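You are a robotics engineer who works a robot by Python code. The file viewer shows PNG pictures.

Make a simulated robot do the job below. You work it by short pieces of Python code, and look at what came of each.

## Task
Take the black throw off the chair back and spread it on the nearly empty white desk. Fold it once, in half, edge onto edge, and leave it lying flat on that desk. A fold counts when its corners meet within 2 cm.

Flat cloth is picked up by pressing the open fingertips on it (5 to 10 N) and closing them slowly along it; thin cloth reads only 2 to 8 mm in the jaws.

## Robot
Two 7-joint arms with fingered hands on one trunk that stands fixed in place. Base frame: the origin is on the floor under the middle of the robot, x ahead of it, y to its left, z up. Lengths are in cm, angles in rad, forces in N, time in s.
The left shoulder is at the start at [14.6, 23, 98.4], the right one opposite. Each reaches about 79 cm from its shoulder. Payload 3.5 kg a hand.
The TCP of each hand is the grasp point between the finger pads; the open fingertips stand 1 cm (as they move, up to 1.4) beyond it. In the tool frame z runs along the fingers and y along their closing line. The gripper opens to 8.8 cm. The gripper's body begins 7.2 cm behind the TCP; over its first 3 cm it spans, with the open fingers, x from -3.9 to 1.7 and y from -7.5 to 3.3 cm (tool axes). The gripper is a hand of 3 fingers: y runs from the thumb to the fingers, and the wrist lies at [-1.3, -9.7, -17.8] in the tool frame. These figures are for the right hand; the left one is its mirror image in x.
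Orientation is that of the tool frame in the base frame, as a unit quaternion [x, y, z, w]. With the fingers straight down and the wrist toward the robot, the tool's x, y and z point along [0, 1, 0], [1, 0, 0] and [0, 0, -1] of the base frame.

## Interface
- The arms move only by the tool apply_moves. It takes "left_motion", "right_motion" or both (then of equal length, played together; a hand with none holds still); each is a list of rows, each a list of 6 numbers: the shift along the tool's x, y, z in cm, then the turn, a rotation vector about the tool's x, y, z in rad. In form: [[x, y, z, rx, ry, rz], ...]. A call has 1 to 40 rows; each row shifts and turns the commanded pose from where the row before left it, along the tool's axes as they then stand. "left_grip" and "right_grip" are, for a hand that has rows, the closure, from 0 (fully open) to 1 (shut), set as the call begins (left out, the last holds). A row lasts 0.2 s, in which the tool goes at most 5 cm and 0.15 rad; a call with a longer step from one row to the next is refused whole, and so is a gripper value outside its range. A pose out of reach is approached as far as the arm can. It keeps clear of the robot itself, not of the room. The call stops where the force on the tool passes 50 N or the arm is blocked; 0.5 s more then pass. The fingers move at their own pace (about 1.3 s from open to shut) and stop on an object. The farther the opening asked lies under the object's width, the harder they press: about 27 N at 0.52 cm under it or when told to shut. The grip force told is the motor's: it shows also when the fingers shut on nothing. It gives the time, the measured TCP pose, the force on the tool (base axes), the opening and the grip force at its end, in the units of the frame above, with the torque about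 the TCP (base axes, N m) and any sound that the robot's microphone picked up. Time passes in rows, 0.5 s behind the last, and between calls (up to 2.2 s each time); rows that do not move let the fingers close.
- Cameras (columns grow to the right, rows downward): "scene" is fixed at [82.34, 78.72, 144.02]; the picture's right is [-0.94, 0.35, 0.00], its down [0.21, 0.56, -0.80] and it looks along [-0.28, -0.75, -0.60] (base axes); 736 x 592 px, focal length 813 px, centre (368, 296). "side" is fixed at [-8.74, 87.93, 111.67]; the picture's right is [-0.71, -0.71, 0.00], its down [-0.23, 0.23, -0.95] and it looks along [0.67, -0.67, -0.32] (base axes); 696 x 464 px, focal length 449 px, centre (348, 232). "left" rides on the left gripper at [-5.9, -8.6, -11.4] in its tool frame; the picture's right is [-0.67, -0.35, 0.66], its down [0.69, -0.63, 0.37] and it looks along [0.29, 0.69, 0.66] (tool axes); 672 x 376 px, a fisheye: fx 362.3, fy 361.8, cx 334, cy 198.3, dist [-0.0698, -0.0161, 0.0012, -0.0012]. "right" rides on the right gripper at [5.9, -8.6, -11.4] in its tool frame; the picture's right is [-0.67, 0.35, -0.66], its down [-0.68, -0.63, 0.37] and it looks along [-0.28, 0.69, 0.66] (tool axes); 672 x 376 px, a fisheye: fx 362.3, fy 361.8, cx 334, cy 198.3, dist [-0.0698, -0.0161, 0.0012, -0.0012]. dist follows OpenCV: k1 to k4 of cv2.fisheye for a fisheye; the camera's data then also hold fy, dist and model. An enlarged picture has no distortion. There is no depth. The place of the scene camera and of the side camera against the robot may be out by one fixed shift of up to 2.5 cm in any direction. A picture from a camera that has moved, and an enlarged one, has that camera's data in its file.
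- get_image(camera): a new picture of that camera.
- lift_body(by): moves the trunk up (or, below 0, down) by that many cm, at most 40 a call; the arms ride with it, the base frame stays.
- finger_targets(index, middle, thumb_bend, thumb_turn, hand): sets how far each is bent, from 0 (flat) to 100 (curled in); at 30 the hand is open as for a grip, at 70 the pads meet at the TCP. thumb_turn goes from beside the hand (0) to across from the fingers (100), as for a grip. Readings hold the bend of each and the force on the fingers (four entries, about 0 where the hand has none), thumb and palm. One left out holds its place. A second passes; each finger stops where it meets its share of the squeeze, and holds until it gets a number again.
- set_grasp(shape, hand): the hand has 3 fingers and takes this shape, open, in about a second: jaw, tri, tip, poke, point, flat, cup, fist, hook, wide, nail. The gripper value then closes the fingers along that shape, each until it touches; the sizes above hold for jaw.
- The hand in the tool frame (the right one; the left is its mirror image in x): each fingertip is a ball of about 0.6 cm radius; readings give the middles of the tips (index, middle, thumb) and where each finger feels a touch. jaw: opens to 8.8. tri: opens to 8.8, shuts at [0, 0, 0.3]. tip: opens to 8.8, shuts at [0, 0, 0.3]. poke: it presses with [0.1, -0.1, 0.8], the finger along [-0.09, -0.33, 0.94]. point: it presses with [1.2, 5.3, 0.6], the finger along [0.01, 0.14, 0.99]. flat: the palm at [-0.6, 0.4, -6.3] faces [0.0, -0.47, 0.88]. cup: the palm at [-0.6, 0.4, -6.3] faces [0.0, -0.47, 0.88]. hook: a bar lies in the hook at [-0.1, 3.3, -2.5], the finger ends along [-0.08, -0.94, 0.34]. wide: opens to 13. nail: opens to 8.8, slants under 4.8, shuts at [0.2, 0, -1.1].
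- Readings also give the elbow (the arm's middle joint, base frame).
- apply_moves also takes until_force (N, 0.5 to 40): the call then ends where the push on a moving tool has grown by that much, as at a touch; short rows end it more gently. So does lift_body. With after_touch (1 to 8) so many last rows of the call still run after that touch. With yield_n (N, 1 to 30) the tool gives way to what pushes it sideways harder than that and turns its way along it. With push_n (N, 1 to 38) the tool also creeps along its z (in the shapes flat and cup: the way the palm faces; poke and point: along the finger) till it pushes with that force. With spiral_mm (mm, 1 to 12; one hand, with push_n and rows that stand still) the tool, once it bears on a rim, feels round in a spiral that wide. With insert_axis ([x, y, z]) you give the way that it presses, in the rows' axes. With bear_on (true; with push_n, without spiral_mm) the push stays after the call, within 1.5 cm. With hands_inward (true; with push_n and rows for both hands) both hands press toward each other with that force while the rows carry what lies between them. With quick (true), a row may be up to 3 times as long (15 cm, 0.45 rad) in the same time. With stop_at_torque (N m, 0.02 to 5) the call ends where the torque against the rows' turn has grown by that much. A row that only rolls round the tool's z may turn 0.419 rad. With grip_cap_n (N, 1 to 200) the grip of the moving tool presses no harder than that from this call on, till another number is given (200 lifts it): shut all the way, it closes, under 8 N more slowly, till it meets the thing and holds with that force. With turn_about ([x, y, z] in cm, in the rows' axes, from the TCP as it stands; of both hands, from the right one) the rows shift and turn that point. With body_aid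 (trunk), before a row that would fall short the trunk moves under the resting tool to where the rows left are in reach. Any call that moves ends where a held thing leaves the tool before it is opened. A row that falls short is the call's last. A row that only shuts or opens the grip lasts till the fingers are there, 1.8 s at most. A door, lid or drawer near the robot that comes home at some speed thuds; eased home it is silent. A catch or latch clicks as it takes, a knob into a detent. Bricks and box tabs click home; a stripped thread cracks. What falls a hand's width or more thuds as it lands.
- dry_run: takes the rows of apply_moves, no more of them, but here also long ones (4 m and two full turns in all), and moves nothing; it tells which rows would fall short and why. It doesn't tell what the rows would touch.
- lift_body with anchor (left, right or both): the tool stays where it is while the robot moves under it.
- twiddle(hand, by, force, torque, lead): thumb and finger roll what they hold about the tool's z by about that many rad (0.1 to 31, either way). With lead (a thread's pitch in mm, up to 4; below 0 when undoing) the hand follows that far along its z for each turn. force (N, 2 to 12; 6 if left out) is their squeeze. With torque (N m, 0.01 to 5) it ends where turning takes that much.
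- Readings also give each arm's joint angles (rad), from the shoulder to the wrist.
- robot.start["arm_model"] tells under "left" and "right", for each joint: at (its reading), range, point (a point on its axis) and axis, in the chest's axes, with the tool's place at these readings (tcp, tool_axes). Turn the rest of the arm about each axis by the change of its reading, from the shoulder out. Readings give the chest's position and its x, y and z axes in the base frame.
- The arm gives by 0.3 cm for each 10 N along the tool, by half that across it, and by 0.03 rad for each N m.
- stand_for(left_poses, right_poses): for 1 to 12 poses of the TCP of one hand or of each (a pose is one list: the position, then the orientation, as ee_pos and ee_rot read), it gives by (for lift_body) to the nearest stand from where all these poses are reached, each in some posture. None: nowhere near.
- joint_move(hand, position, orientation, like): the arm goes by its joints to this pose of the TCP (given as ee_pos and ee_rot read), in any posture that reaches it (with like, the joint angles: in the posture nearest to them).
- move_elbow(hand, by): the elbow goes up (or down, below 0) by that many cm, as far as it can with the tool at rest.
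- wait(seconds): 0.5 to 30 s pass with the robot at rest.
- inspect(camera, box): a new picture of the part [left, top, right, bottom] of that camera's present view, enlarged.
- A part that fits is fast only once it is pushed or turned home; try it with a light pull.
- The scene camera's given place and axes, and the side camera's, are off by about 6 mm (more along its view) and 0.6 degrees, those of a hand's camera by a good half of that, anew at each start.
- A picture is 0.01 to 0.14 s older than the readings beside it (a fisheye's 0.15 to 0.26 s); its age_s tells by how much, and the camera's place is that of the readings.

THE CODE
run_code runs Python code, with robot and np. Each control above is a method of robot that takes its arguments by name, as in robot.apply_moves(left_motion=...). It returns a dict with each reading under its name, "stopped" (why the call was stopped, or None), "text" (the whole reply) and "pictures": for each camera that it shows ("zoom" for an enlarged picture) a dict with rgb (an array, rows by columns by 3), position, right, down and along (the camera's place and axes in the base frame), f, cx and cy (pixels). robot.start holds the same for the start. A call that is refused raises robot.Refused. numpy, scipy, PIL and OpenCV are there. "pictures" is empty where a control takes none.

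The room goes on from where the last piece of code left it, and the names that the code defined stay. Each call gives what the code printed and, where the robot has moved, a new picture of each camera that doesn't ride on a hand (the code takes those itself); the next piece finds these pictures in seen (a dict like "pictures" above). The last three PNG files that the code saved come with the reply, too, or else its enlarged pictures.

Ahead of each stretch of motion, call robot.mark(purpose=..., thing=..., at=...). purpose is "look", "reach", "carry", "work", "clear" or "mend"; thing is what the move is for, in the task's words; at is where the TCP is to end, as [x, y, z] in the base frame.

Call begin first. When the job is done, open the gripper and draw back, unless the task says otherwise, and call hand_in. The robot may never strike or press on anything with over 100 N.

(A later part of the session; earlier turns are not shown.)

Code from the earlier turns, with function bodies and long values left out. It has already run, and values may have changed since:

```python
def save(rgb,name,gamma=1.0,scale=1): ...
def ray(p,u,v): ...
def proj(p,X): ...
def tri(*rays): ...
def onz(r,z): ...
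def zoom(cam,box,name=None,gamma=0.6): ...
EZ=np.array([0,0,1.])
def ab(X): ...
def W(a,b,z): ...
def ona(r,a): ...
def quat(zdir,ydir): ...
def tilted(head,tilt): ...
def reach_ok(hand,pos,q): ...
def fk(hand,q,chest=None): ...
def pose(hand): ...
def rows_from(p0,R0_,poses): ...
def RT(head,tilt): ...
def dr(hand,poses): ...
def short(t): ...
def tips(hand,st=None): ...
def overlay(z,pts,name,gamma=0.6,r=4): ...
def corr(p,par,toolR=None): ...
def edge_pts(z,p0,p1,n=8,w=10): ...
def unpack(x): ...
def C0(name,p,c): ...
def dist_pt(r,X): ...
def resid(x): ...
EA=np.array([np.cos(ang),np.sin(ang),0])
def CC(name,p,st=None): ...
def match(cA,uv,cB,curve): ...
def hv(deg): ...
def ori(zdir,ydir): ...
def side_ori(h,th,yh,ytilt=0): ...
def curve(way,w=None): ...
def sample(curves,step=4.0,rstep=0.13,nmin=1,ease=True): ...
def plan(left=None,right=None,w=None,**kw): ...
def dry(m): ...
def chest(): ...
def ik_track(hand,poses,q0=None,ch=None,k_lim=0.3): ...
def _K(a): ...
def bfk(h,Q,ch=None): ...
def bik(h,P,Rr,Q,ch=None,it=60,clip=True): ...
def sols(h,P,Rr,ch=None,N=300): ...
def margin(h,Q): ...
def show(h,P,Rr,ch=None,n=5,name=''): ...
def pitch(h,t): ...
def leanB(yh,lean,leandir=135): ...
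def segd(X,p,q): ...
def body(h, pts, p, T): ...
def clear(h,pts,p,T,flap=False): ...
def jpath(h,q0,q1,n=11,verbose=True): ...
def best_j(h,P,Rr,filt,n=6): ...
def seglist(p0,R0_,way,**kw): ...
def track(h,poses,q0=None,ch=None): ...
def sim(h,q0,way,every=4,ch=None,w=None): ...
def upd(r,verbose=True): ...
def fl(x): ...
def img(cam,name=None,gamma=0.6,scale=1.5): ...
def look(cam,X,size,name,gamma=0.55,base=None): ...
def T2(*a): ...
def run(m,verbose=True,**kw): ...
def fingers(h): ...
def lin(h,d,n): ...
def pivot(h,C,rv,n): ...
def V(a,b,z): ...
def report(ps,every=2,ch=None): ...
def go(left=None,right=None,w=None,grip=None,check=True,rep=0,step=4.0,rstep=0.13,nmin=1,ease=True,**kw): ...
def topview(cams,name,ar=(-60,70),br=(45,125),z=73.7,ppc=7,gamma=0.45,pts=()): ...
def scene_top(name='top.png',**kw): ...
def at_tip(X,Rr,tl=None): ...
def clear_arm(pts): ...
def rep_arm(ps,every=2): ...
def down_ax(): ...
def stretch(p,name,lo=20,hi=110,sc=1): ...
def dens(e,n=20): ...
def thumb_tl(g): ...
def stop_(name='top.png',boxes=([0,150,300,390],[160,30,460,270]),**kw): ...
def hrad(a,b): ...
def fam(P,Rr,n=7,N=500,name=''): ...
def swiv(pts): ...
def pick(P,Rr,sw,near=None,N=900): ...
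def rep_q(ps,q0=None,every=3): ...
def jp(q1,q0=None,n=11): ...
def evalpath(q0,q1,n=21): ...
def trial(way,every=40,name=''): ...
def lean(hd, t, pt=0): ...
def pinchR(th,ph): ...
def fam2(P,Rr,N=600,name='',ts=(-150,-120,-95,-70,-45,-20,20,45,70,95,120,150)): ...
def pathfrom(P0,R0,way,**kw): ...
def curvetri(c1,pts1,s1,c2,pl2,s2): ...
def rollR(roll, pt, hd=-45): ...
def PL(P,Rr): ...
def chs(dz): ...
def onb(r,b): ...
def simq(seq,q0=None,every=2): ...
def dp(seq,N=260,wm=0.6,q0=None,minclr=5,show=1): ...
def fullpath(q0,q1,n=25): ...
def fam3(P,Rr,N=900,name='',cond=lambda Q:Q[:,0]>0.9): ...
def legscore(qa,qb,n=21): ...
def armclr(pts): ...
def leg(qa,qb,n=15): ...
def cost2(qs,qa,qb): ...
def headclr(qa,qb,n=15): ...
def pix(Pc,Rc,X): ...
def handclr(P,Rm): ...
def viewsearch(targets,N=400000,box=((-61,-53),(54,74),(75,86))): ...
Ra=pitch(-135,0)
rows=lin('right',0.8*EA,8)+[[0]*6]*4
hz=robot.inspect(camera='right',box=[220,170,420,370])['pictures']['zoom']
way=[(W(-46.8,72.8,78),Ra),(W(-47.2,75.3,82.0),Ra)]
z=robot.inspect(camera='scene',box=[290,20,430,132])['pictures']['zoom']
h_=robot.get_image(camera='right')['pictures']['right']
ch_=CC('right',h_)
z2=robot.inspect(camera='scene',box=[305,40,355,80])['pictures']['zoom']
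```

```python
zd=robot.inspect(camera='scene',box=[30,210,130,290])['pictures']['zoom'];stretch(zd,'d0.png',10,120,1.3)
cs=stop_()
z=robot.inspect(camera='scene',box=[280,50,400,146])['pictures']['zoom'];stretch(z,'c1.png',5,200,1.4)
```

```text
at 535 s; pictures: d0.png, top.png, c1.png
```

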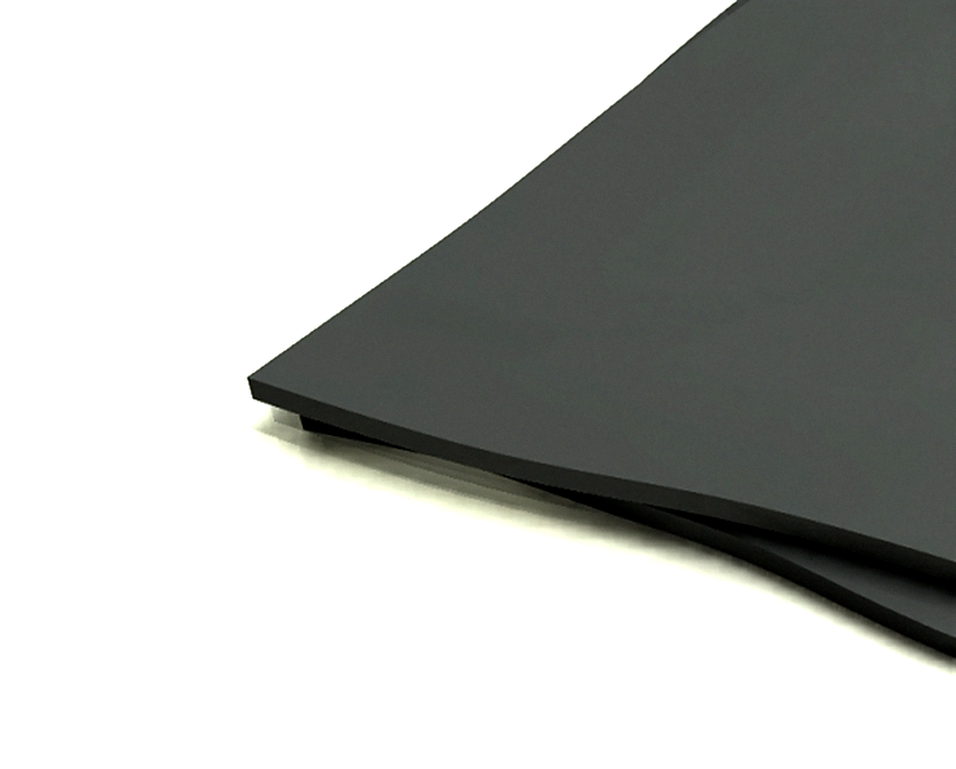

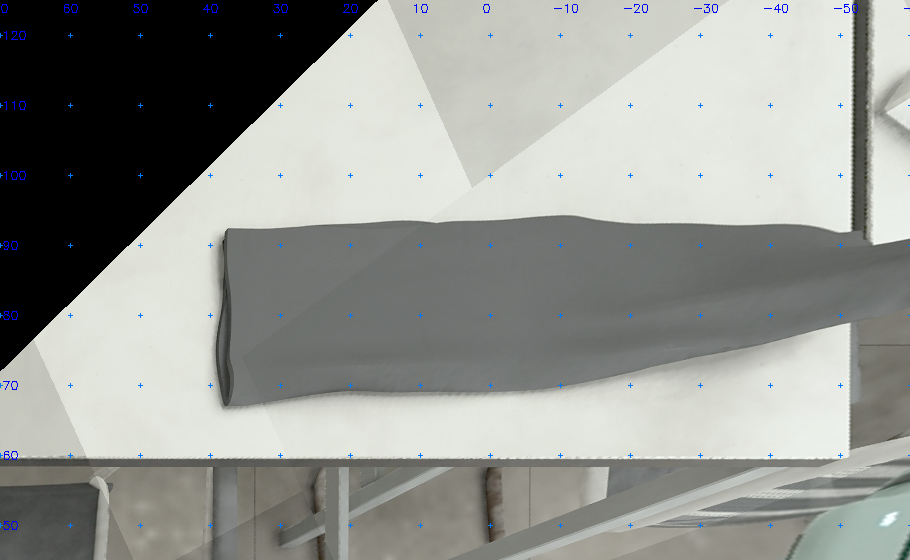

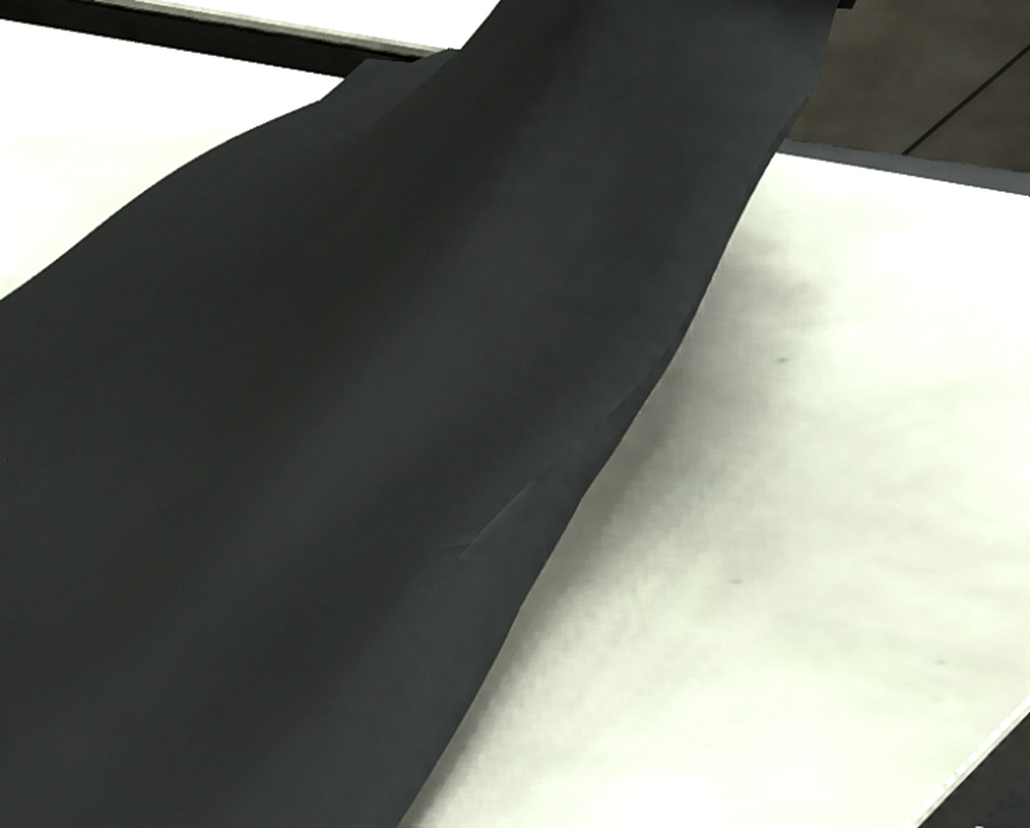

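```python
zz=robot.inspect(camera='scene',box=[290,20,430,132])['pictures']['zoom'];c1_=CC('scene',zz)
curvetri(c1_,[(322,264),(345,236),(380,195),(440,137),(500,101),(560,95)],1.4,ch_,[(240,148),(262,165),(300,205),(370,228),(450,240),(500,275),(530,340),(545,410)],1.7)
cz=CC('scene',z2)
hz=robot.inspect(camera='right',box=[70,40,190,160])['pictures']['zoom'];stretch(hz,'c2.png',5,70,1.4);chz=CC('right',hz)
```

```text
(322, 264) (array([-52.4,  88.8,  74.6]), [0.0, 0.0]) [244. 151.]
(345, 236) (array([-51.5,  87.5,  76. ]), [0.01, 0.01]) [259. 163.]
(380, 195) (array([-49.8,  85.4,  78.2]), [0.0, 0.0]) [286. 191.]
(440, 137) (array([-48.9,  82.8,  80.7]), [0.0, 0.0]) [357. 224.]
(500, 101) (array([-49.4,  81. ,  81.9]), [0.0, 0.0]) [437. 238.]
(560, 95) (array([-49.7,  79.2,  82.2]), [0.0, 0.0]) [501. 277.]
at 535 s; pictures: c2.png
```

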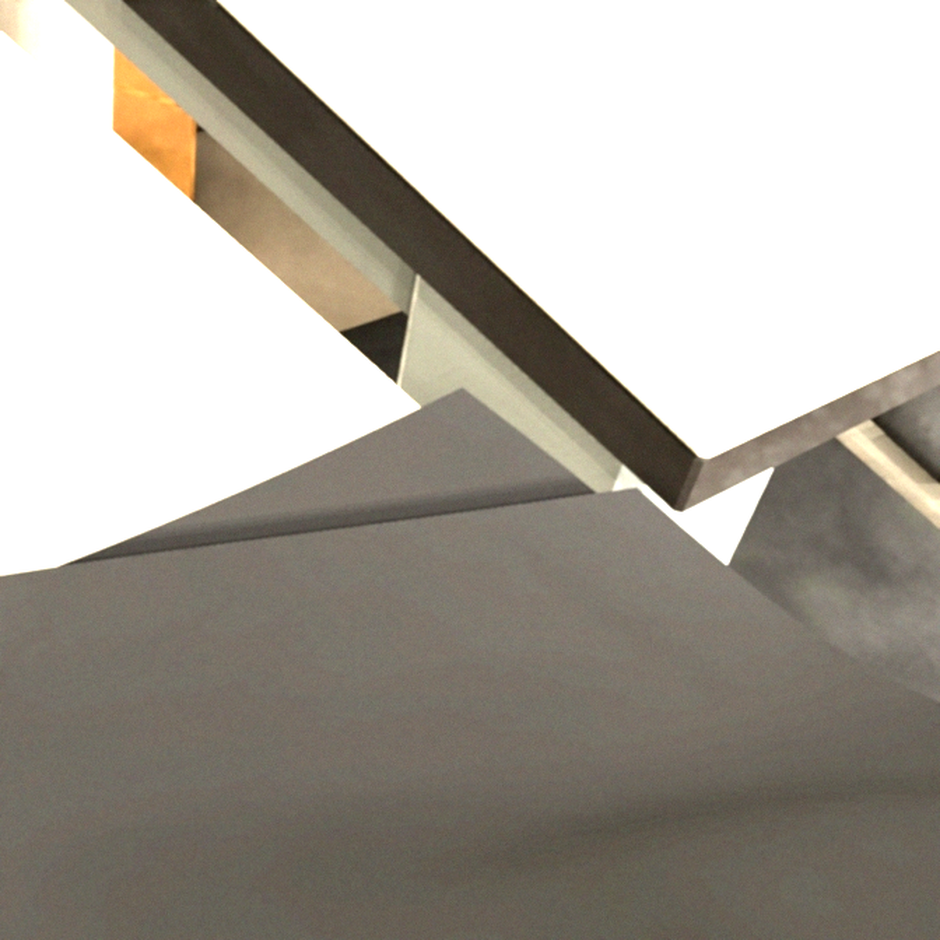

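```python
print('B',T2(ray(cz,338/1.3,320/1.3),ray(chz,463/1.4,388/1.4)),'C',T2(ray(cz,518/1.3,298/1.3),ray(chz,636/1.4,488/1.4)))
way=[(W(-47.0,70.5,80.8),Ra),(W(-46.7,66.6,77.3),Ra)]
m,ps=plan(right=way,step=1.2);_=rep_q(ps,every=20)
robot.mark(purpose='mend',thing='black throw, tuck in the crease',at=list(map(float,W(-46.7,66,75.3))))
r=go(right=way,step=1.2);fingers('right')
z=robot.inspect(camera='scene',box=[300,30,440,142])['pictures']['zoom'];stretch(z,'c1.png',5,80,1.4)
h_=robot.get_image(camera='right')['pictures']['right'];stretch(h_,'c2.png',0,90,1.7);ch_=CC('right',h_)
z2=robot.inspect(camera='scene',box=[305,35,375,91])['pictures']['zoom'];stretch(z2,'c3.png',10,80,1.3)
```

```text
B (array([-52. ,  91.5,  74.1]), [0.01, 0.01]) C (array([-52.4,  89.2,  74.6]), [0.03, 0.03])
9 [-46.7  66.6  77.3] el [-35.  37.  90.] sw96 [-0.81  1.14  1.43  1.36  1.69 -2.15  2.23] e0.0 desk 14.8 chair 40.1
stopped: None t 537.7
left [ 58.6  11.1 111.6] F [-0.9, -0.2, 0.1] w 6.29 gf 0.0 q [ 2.43  1.72 -0.67  1.45  2.85 -2.19  0.75] elb [ 55.  -14.7  99.8]
right [-46.9  66.6  77.2] F [0.7, 0.0, 0.1] w 0.0 gf 27.3 q [-0.82  1.14  1.43  1.36  1.69 -2.14  2.22] elb [-34.7  37.   89.6]
["right joints allow a turn about the tool's z of: [1.047, -2.269]"]
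right tips [array([-47.2,  67.1,  76.9]), array([-47.1,  65.6,  76.7]), array([-45.6,  67. ,  76.9])] ff [0.1, 0.0, 0.1, 0.1, 0.0, 0.1] bend [70.0, 70.0, 66.0, 99.0]
at 538 s; pictures: scene, side, c1.png, c2.png, c3.png
```

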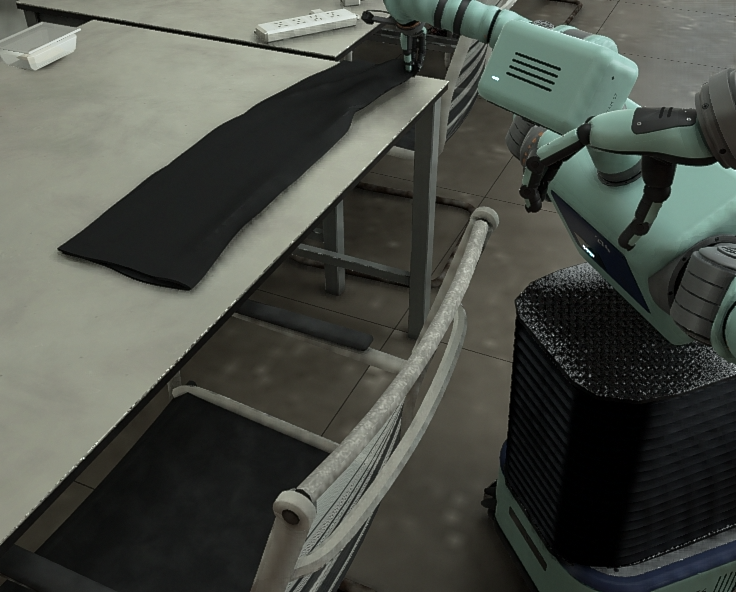

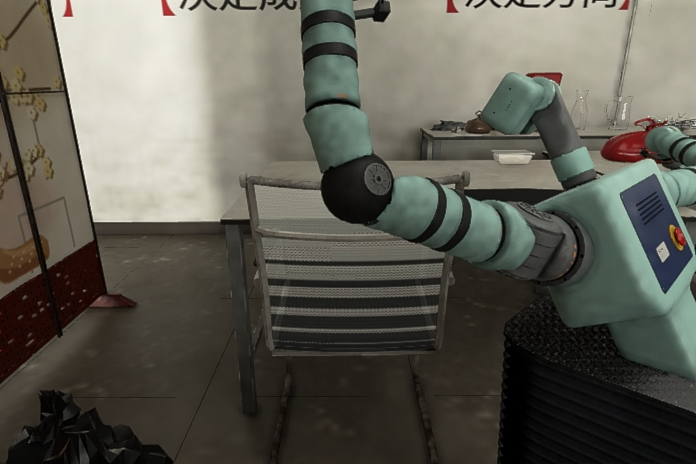

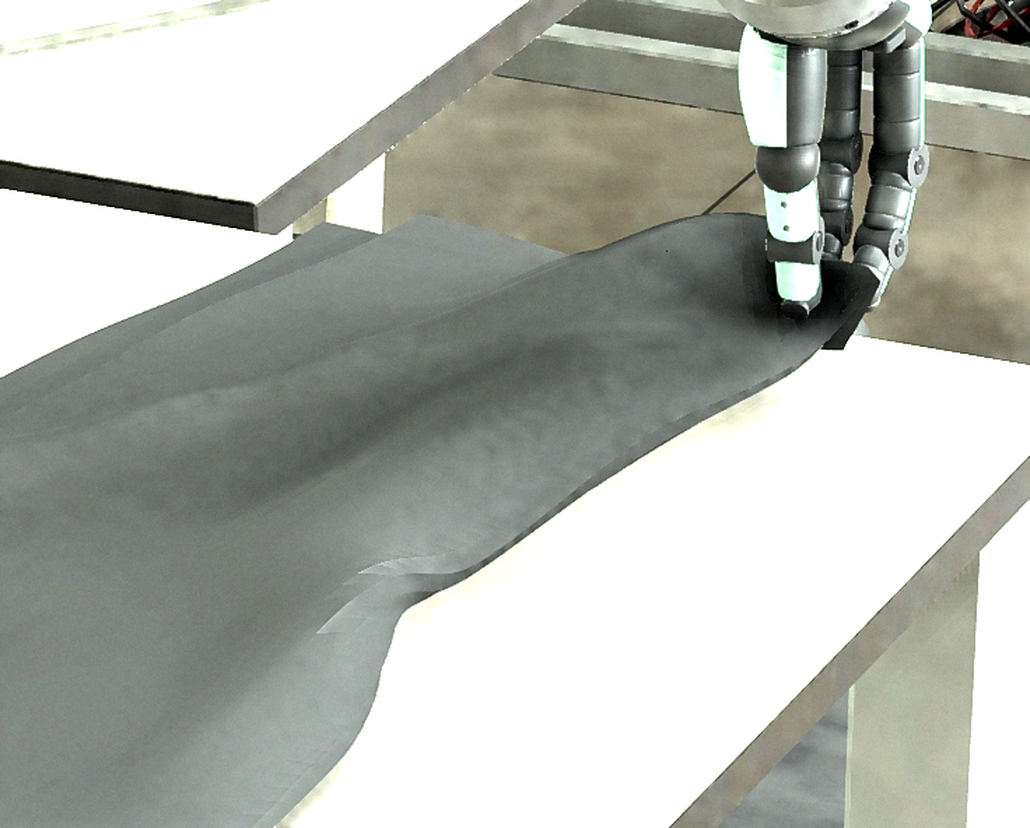

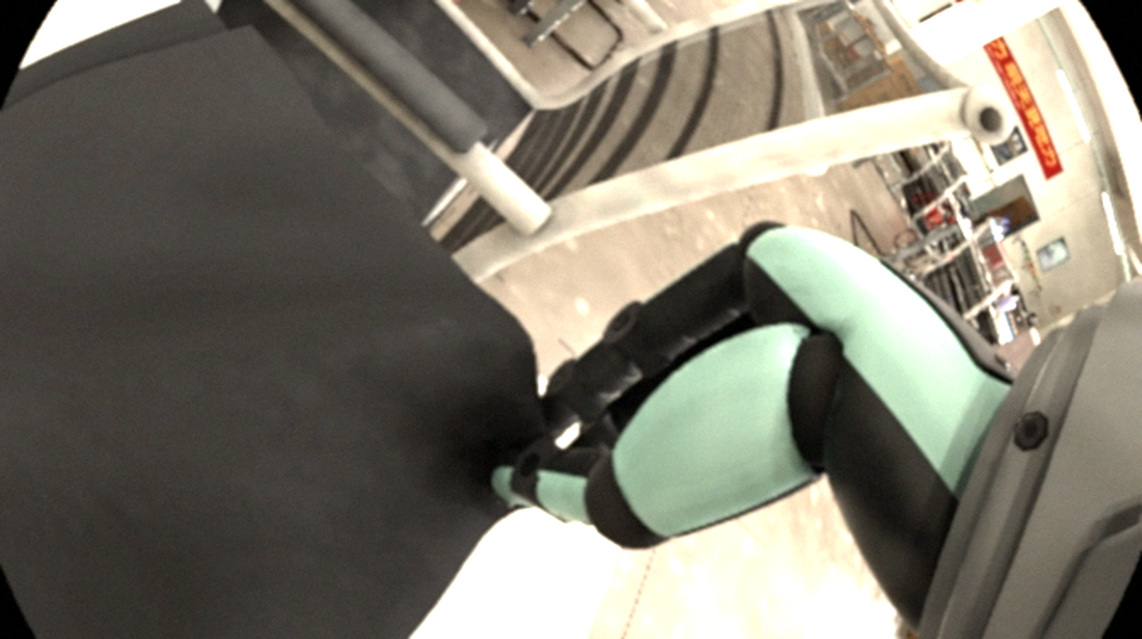

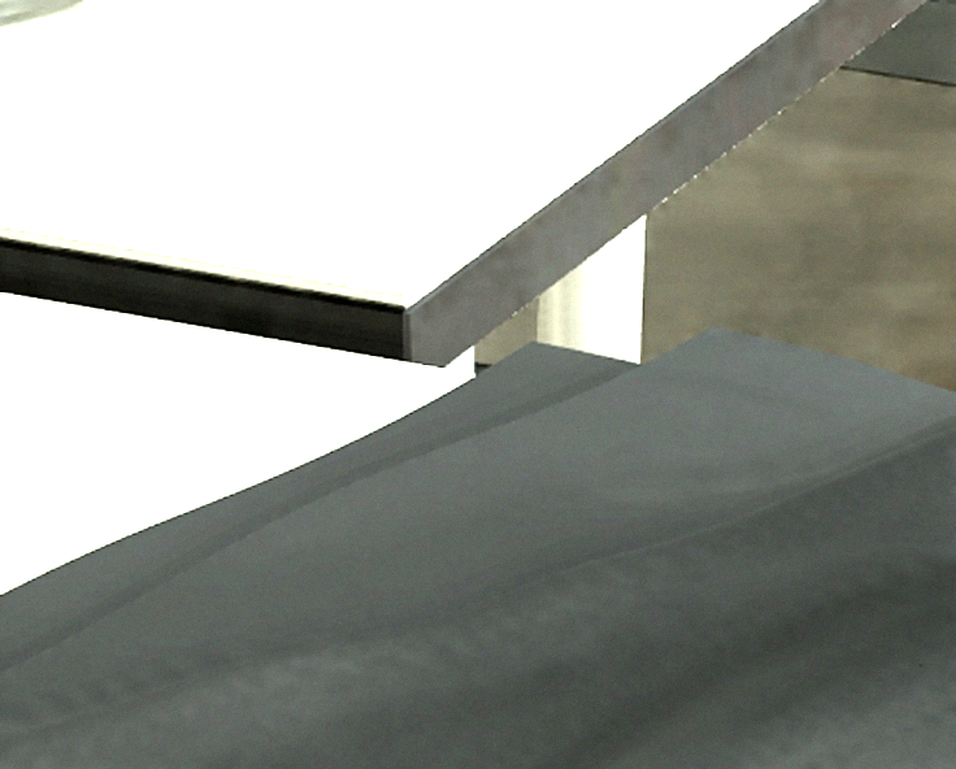

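```python
cz=CC('scene',z2);c1_=CC('scene',z)
print('C',T2(ray(cz,710/1.3,327/1.3),ray(ch_,251/1.7,26/1.7)),'B',ab(onz(ray(cz,535/1.3,342/1.3),74.1)))
curvetri(c1_,[(430,215),(500,235),(565,254),(620,238),(690,215),(750,215)],1.4,ch_,[(251,26),(290,75),(340,135),(400,205),(455,262),(490,298),(525,335),(538,390)],1.7)
cs=stop_()
hz=robot.inspect(camera='right',box=[0,0,330,330])['pictures']['zoom'];stretch(hz,'c2.png',15,50,1.5)
z3=robot.inspect(camera='scene',box=[230,40,430,200])['pictures']['zoom'];stretch(z3,'c3.png',15,60,1.5)
```

```text
C (array([-51.9,  82.4,  75. ]), [0.12, 0.12]) B [-52.1  86.   74.1]
(430, 215) (array([-51.7,  82.1,  75.1]), [0.01, 0.01]) [253.  28.]
(500, 235) (array([-51.7,  79.7,  74.8]), [0.01, 0.01]) [289.  74.]
(565, 254) (array([-51.9,  77.6,  74.5]), [0.01, 0.01]) [328. 120.]
(620, 238) (array([-50.3,  75. ,  75.9]), [0.01, 0.01]) [370. 170.]
(690, 215) (array([-48.4,  71.8,  77.8]), [0.0, 0.0]) [447. 254.]
(750, 215) (array([-47.9,  69.7,  78.3]), [0.0, 0.0]) [512. 322.]
at 538 s; pictures: top.png, c2.png, c3.png
```

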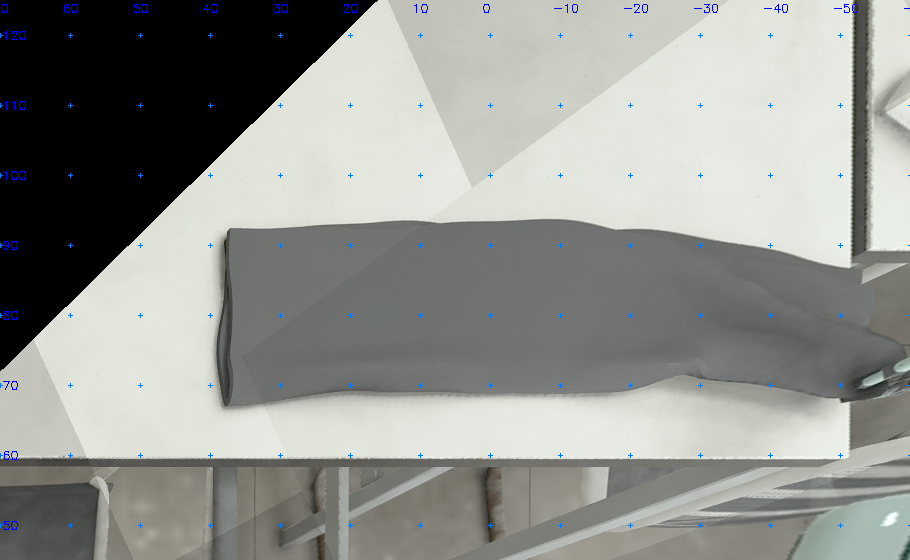

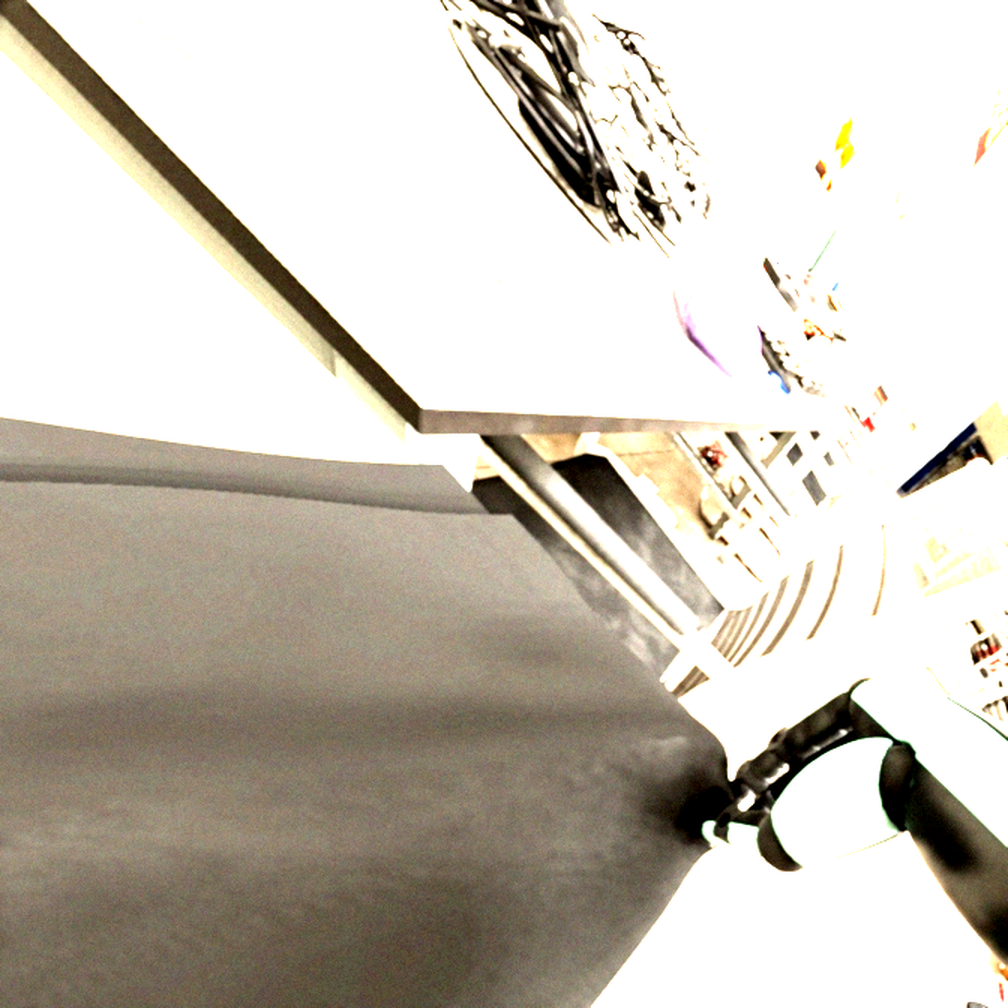

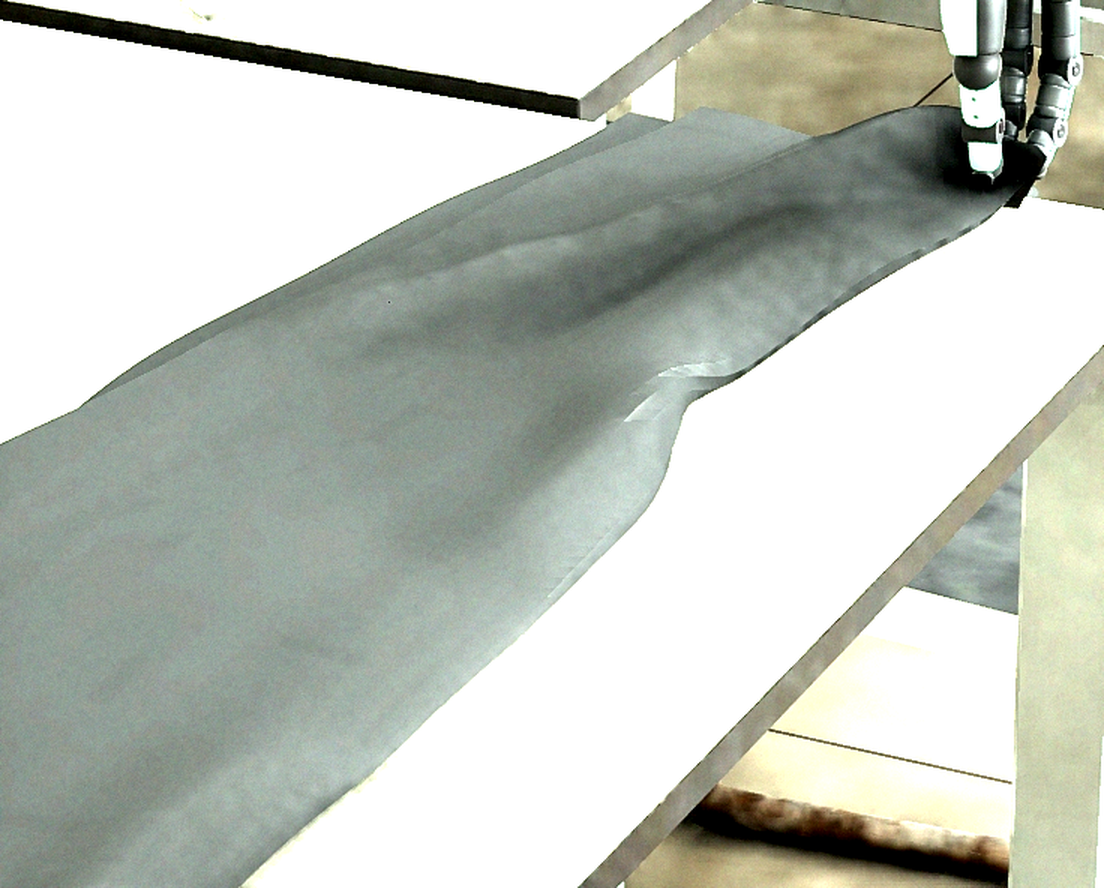

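```python
way=[(W(-45.8,70.5,82.5),pitch(-135,5)),(W(-43.2,77.5,89.0),pitch(-135,16))]
m,ps=plan(right=way,step=1.5);print(robot.dry_run(**m)['text'].split('\n')[0]);_=rep_q(ps,every=20)
robot.mark(purpose='mend',thing='black throw, tuck in the crease',at=list(map(float,way[-1][0])))
r=go(right=way,step=1.5);fingers('right')
z=robot.inspect(camera='scene',box=[240,0,440,160])['pictures']['zoom'];stretch(z,'c1.png',5,80,1.5)
h_=robot.get_image(camera='right')['pictures']['right'];stretch(h_,'c2.png',0,90,1.7);ch_=CC('right',h_)
zd=robot.inspect(camera='scene',box=[30,210,130,290])['pictures']['zoom'];stretch(zd,'d0.png',10,120,1.0)
```

```text
every row is in reach
13 [-43.2  77.5  89. ] el [-26.  49.  95.] sw93 [-0.94  1.65  1.62  0.84  1.45 -2.18  2.12] e0.0 desk 18.6 chair 37.9
stopped: None t 540.9
left [ 58.6  11.1 111.6] F [-0.7, 0.1, 0.2] w 6.29 gf 0.0 q [ 2.42  1.72 -0.67  1.45  2.85 -2.18  0.74] elb [ 54.7 -14.8 100.2]
right [-43.1  77.5  89. ] F [0.4, 1.8, -0.7] w 0.0 gf 27.4 q [-0.77  1.64  1.56  0.85  1.38 -2.24  2.11] elb [-26.7  49.1  94.3]
["right joints allow a turn about the tool's z of: [0.175, -1.92]"]
right tips [array([-43.6,  78. ,  88.8]), array([-43.4,  76.6,  88.5]), array([-42.1,  78.2,  88.4])] ff [0.0, 0.0, 0.1, 0.0, 0.1, 0.1] bend [70.0, 71.0, 66.0, 98.0]
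at 541 s; pictures: scene, side, c1.png, c2.png, d0.png
```

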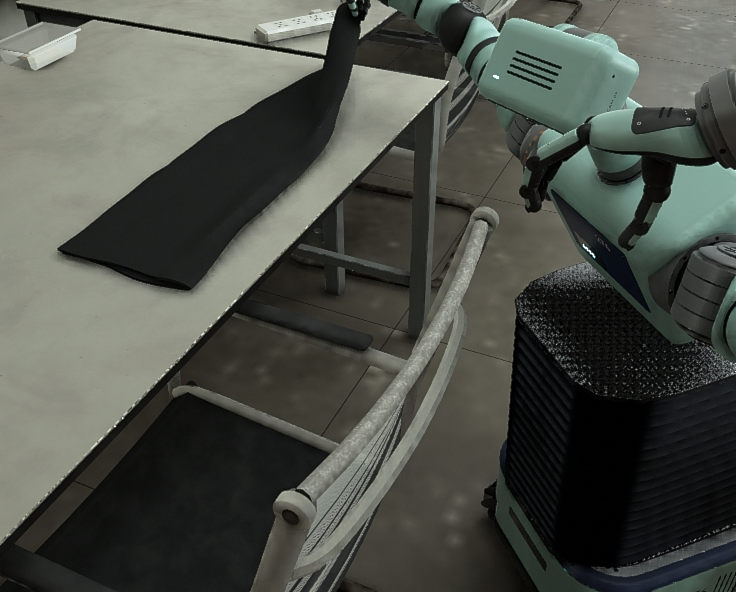

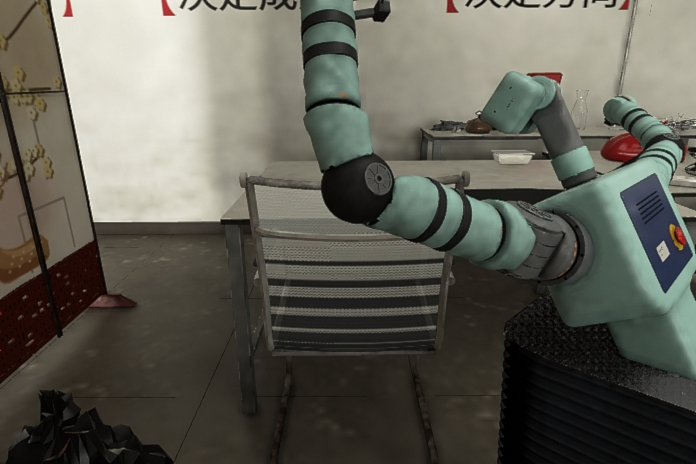

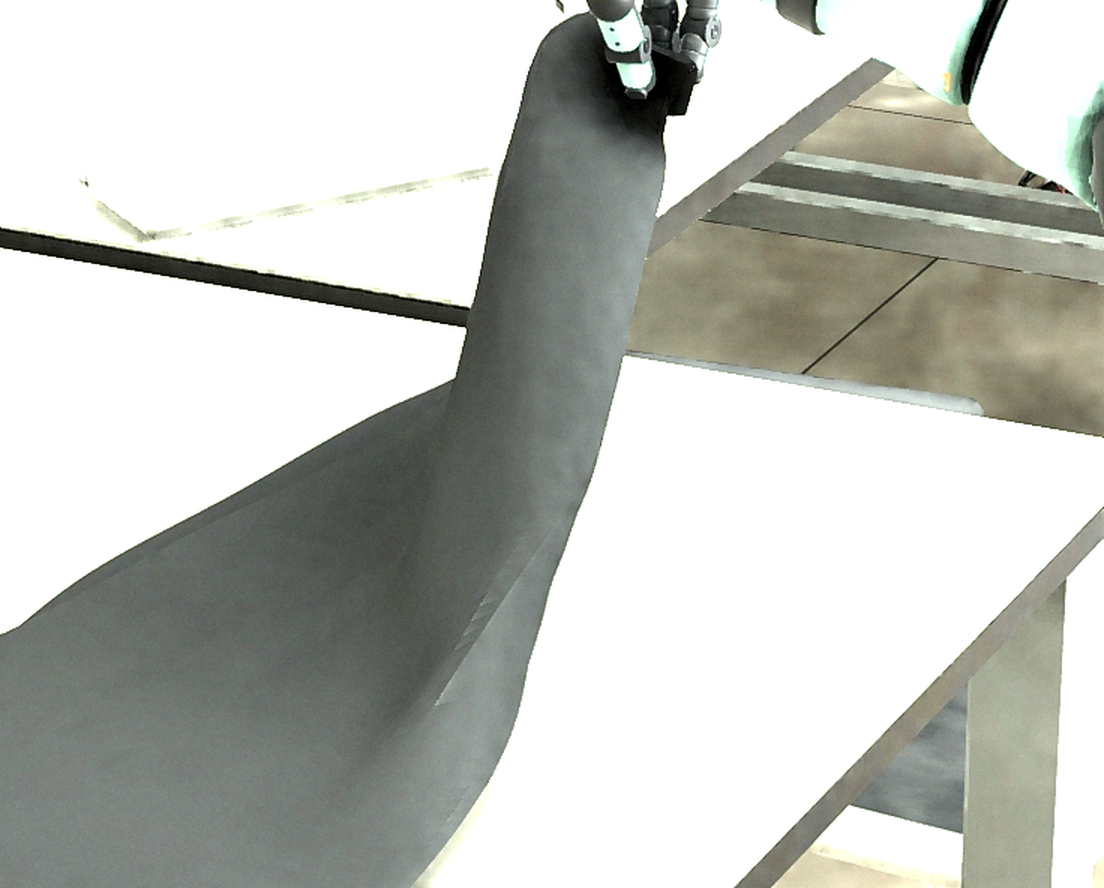

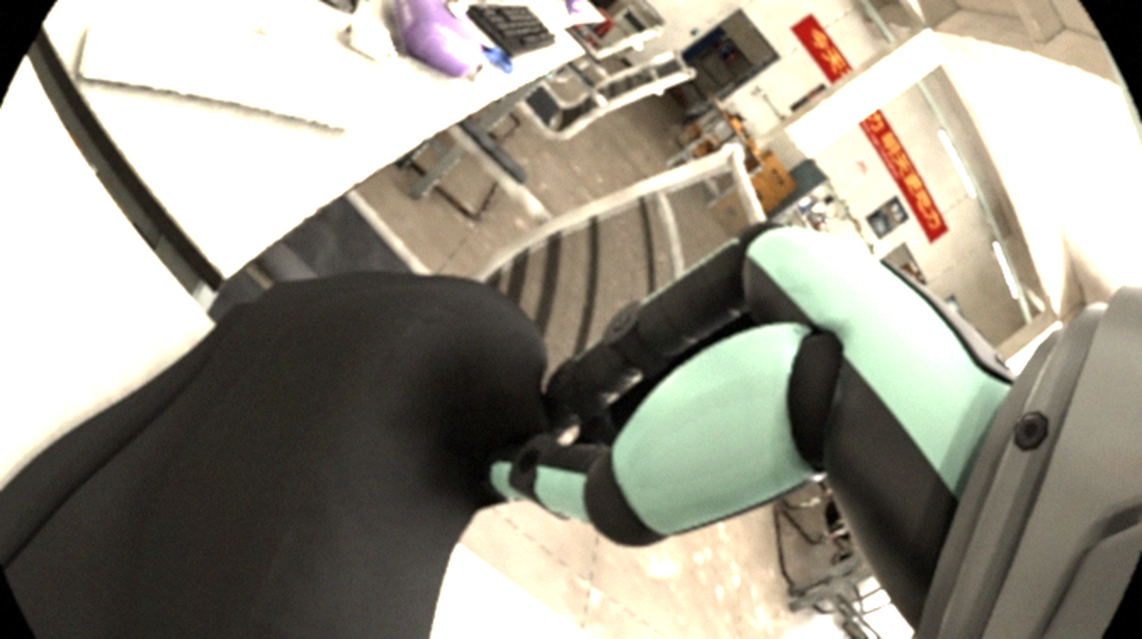

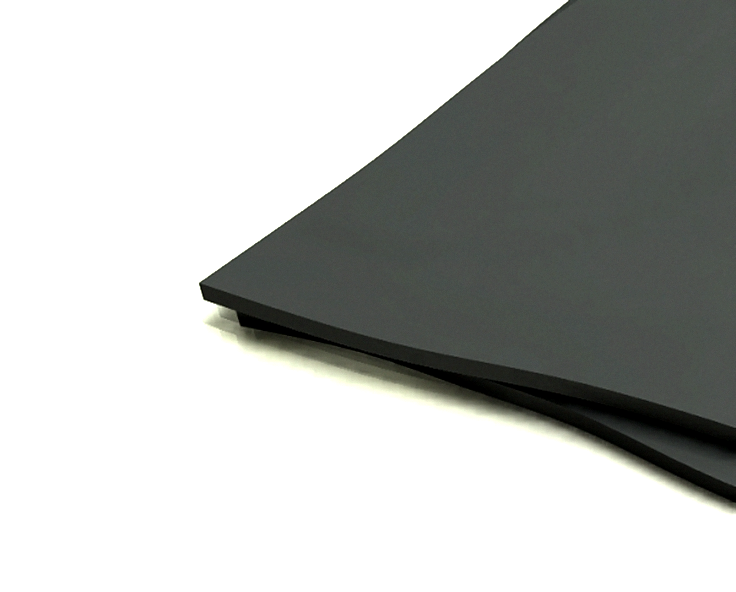

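```python
way=[(W(-45.6,71.0,83.0),pitch(-135,6)),(W(-46.5,66.8,77.6),Ra),(W(-46.6,65.8,75.3),Ra)]
robot.mark(purpose='mend',thing='black throw, right end',at=list(map(float,way[-1][0])))
r=go(right=way,step=1.5);fingers('right')
z=robot.inspect(camera='scene',box=[300,30,440,142])['pictures']['zoom'];stretch(z,'c3.png',5,80,1.4)
robot.mark(purpose='clear',thing='black throw, right end',at=list(map(float,W(-47.5,66,80))))
rows=lin('right',-0.9*EA+0.2*EZ,5)+lin('right',4.5*EZ,4)
r=run({'right_motion':rows},right_grip=0.43);fingers('right')
z=robot.inspect(camera='scene',box=[300,30,440,142])['pictures']['zoom'];stretch(z,'c1.png',5,80,1.4)
h_=robot.get_image(camera='right')['pictures']['right'];stretch(h_,'c2.png',0,90,1.7);ch_=CC('right',h_)
```

```text
stopped: None t 544.9
left [ 58.7  11.  111.7] F [-0.1, -0.4, 0.1] w 6.29 gf 0.0 q [ 2.41  1.72 -0.67  1.45  2.85 -2.18  0.74] elb [ 54.7 -14.8 100.2]
right [-46.4  65.8  75.5] F [1.6, -1.4, 3.8] w 0.0 gf 27.1 q [-0.65  1.07  1.42  1.43  1.62 -2.27  2.26] elb [-35.   36.4  86.1]
["right joints allow a turn about the tool's z of: [1.047, -2.443]"]
right tips [array([-46.8,  66.2,  75.2]), array([-46.5,  64.8,  75. ]), array([-45.2,  66.4,  75.2])] ff [0.1, 0.0, 0.0, 0.1, 0.1, 0.0] bend [71.0, 71.0, 66.0, 98.0]
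stopped: None t 547.8
left [ 58.6  10.8 111.7] F [0.4, -0.7, 0.0] w 6.29 gf 0.0 q [ 2.41  1.72 -0.67  1.45  2.85 -2.18  0.74] elb [ 54.7 -14.8 100.2]
right [-47.3  65.6  79.8] F [0.2, 0.4, -0.3] w 5.02 gf 0.1 q [-0.73  1.13  1.54  1.34  1.68 -2.32  2.21] elb [-35.   37.1  88.5]
["right joints allow a turn about the tool's z of: [1.047, -2.269]"]
right tips [array([-50.4,  66.1,  79.5]), array([-50.4,  64.7,  79.5]), array([-44.1,  65.5,  79.7])] ff [0.0, 0.0, 0.1, 0.1, 0.1, 0.0] bend [47.0, 47.0, 47.0, 100.0]
at 548 s; pictures: scene, side, c3.png, c1.png, c2.png
```

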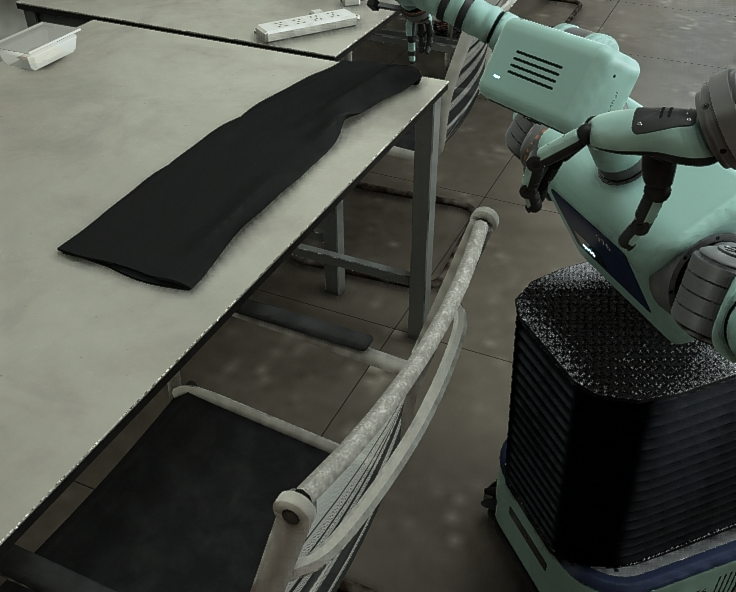

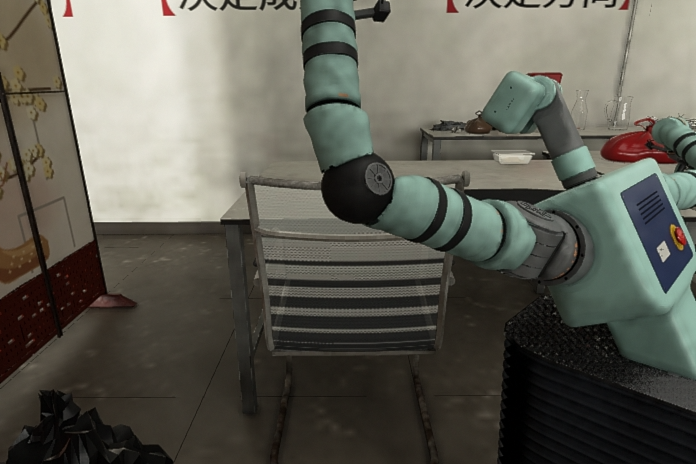

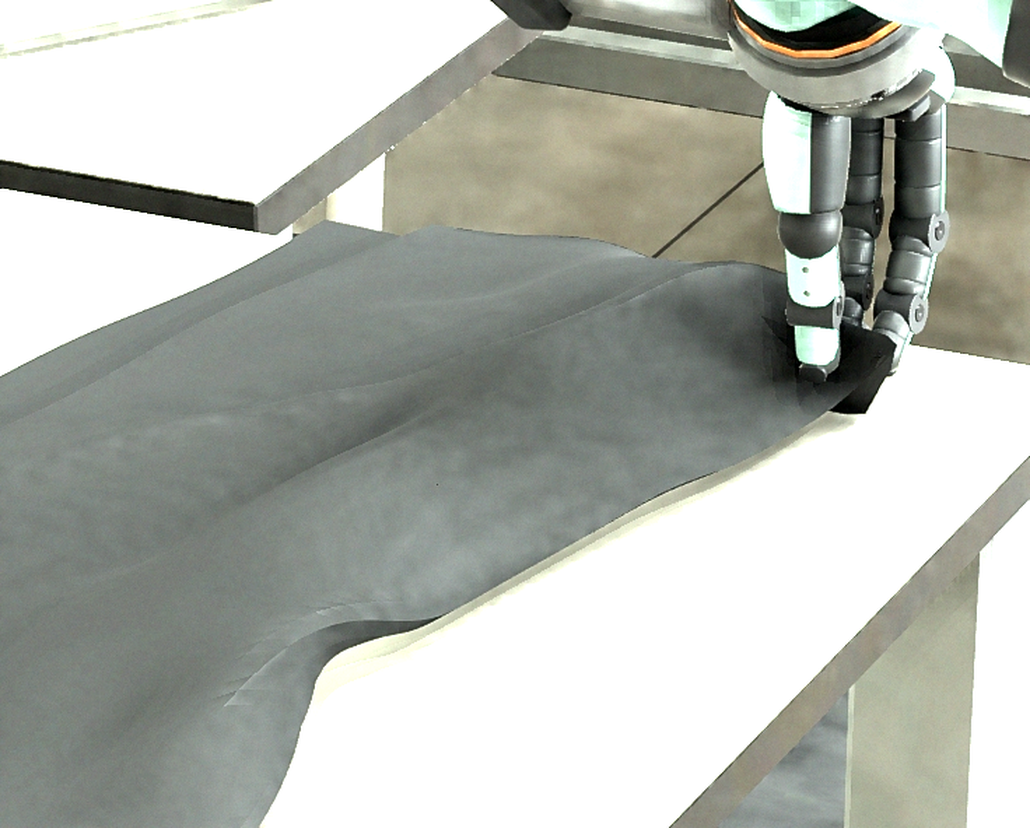

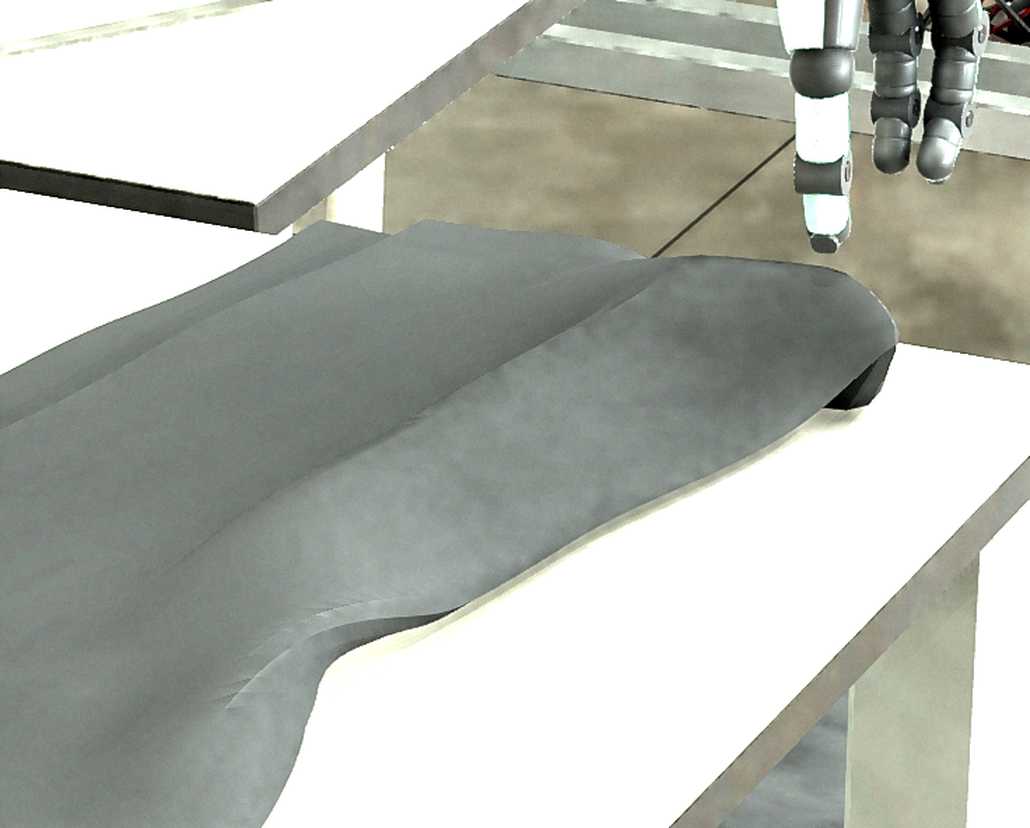

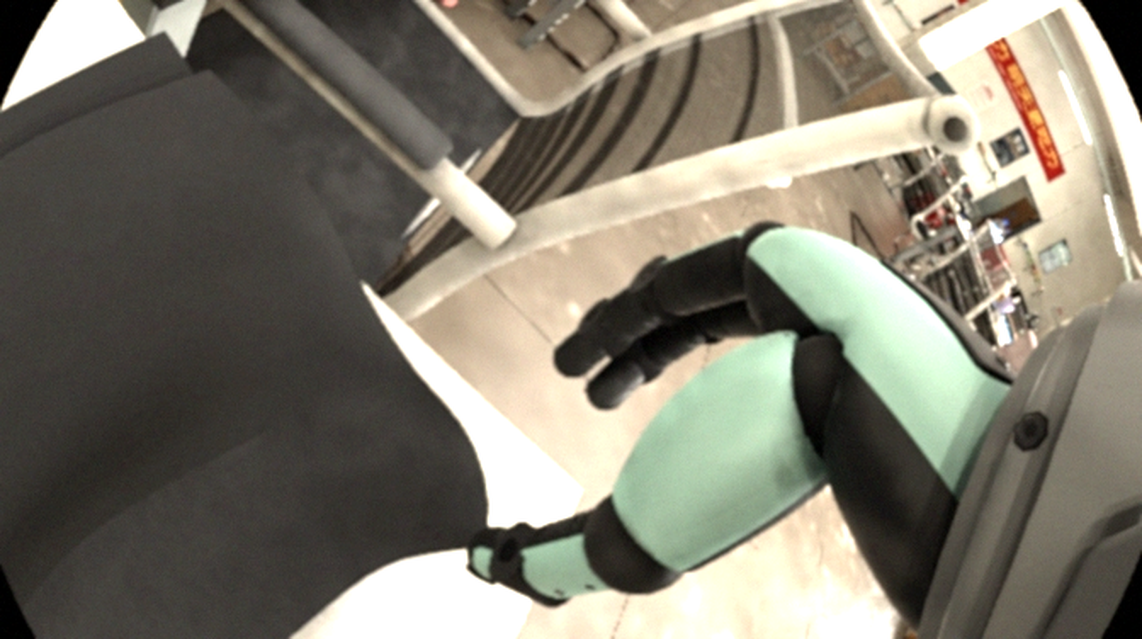

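```python
z2=robot.inspect(camera='scene',box=[325,42,385,90])['pictures']['zoom'];stretch(z2,'c3.png',10,80,1.3);cz=CC('scene',z2)
hz=robot.inspect(camera='right',box=[40,0,200,160])['pictures']['zoom'];stretch(hz,'c2.png',5,70,1.4);chz=CC('right',hz)
c1_=CC('scene',z)
print('B',T2(ray(c1_,323/1.4,220/1.4),ray(ch_,163/1.7,32/1.7)),'C',T2(ray(c1_,422/1.4,220/1.4),ray(ch_,211/1.7,70/1.7)))
curvetri(c1_,[(470,226),(540,234),(590,238),(650,258),(700,256),(770,258),(840,272),(895,335)],1.4,ch_,[(211,70),(255,120),(300,185),(330,225),(360,283),(400,350),(450,415),(480,470),(488,520)],1.7)
cs=stop_()
```

```text
B (array([-52.4,  86.1,  74. ]), [0.06, 0.06]) C (array([-52.6,  82.7,  74.5]), [0.14, 0.14])
(470, 226) (array([-52.4,  81.1,  74.6]), [0.02, 0.02]) [229.  90.]
(540, 234) (array([-52.1,  78.6,  74.9]), [0.02, 0.02]) [264. 133.]
(590, 238) (array([-51.5,  76.5,  75.3]), [0.01, 0.01]) [292. 173.]
(650, 258) (array([-51.4,  74.5,  75. ]), [0.0, 0.0]) [327. 221.]
(700, 256) (array([-49.9,  72.1,  75.9]), [0.0, 0.0]) [360. 282.]
(770, 258) (array([-48.5,  69.2,  76.8]), [0.0, 0.0]) [416. 371.]
(840, 272) (array([-47.3,  66.5,  77.2]), [0.0, 0.0]) [474. 459.]
(895, 335) (array([-47.2,  64.7,  75.6]), [0.02, 0.02]) [487. 511.]
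at 548 s; pictures: c3.png, c2.png, top.png
```

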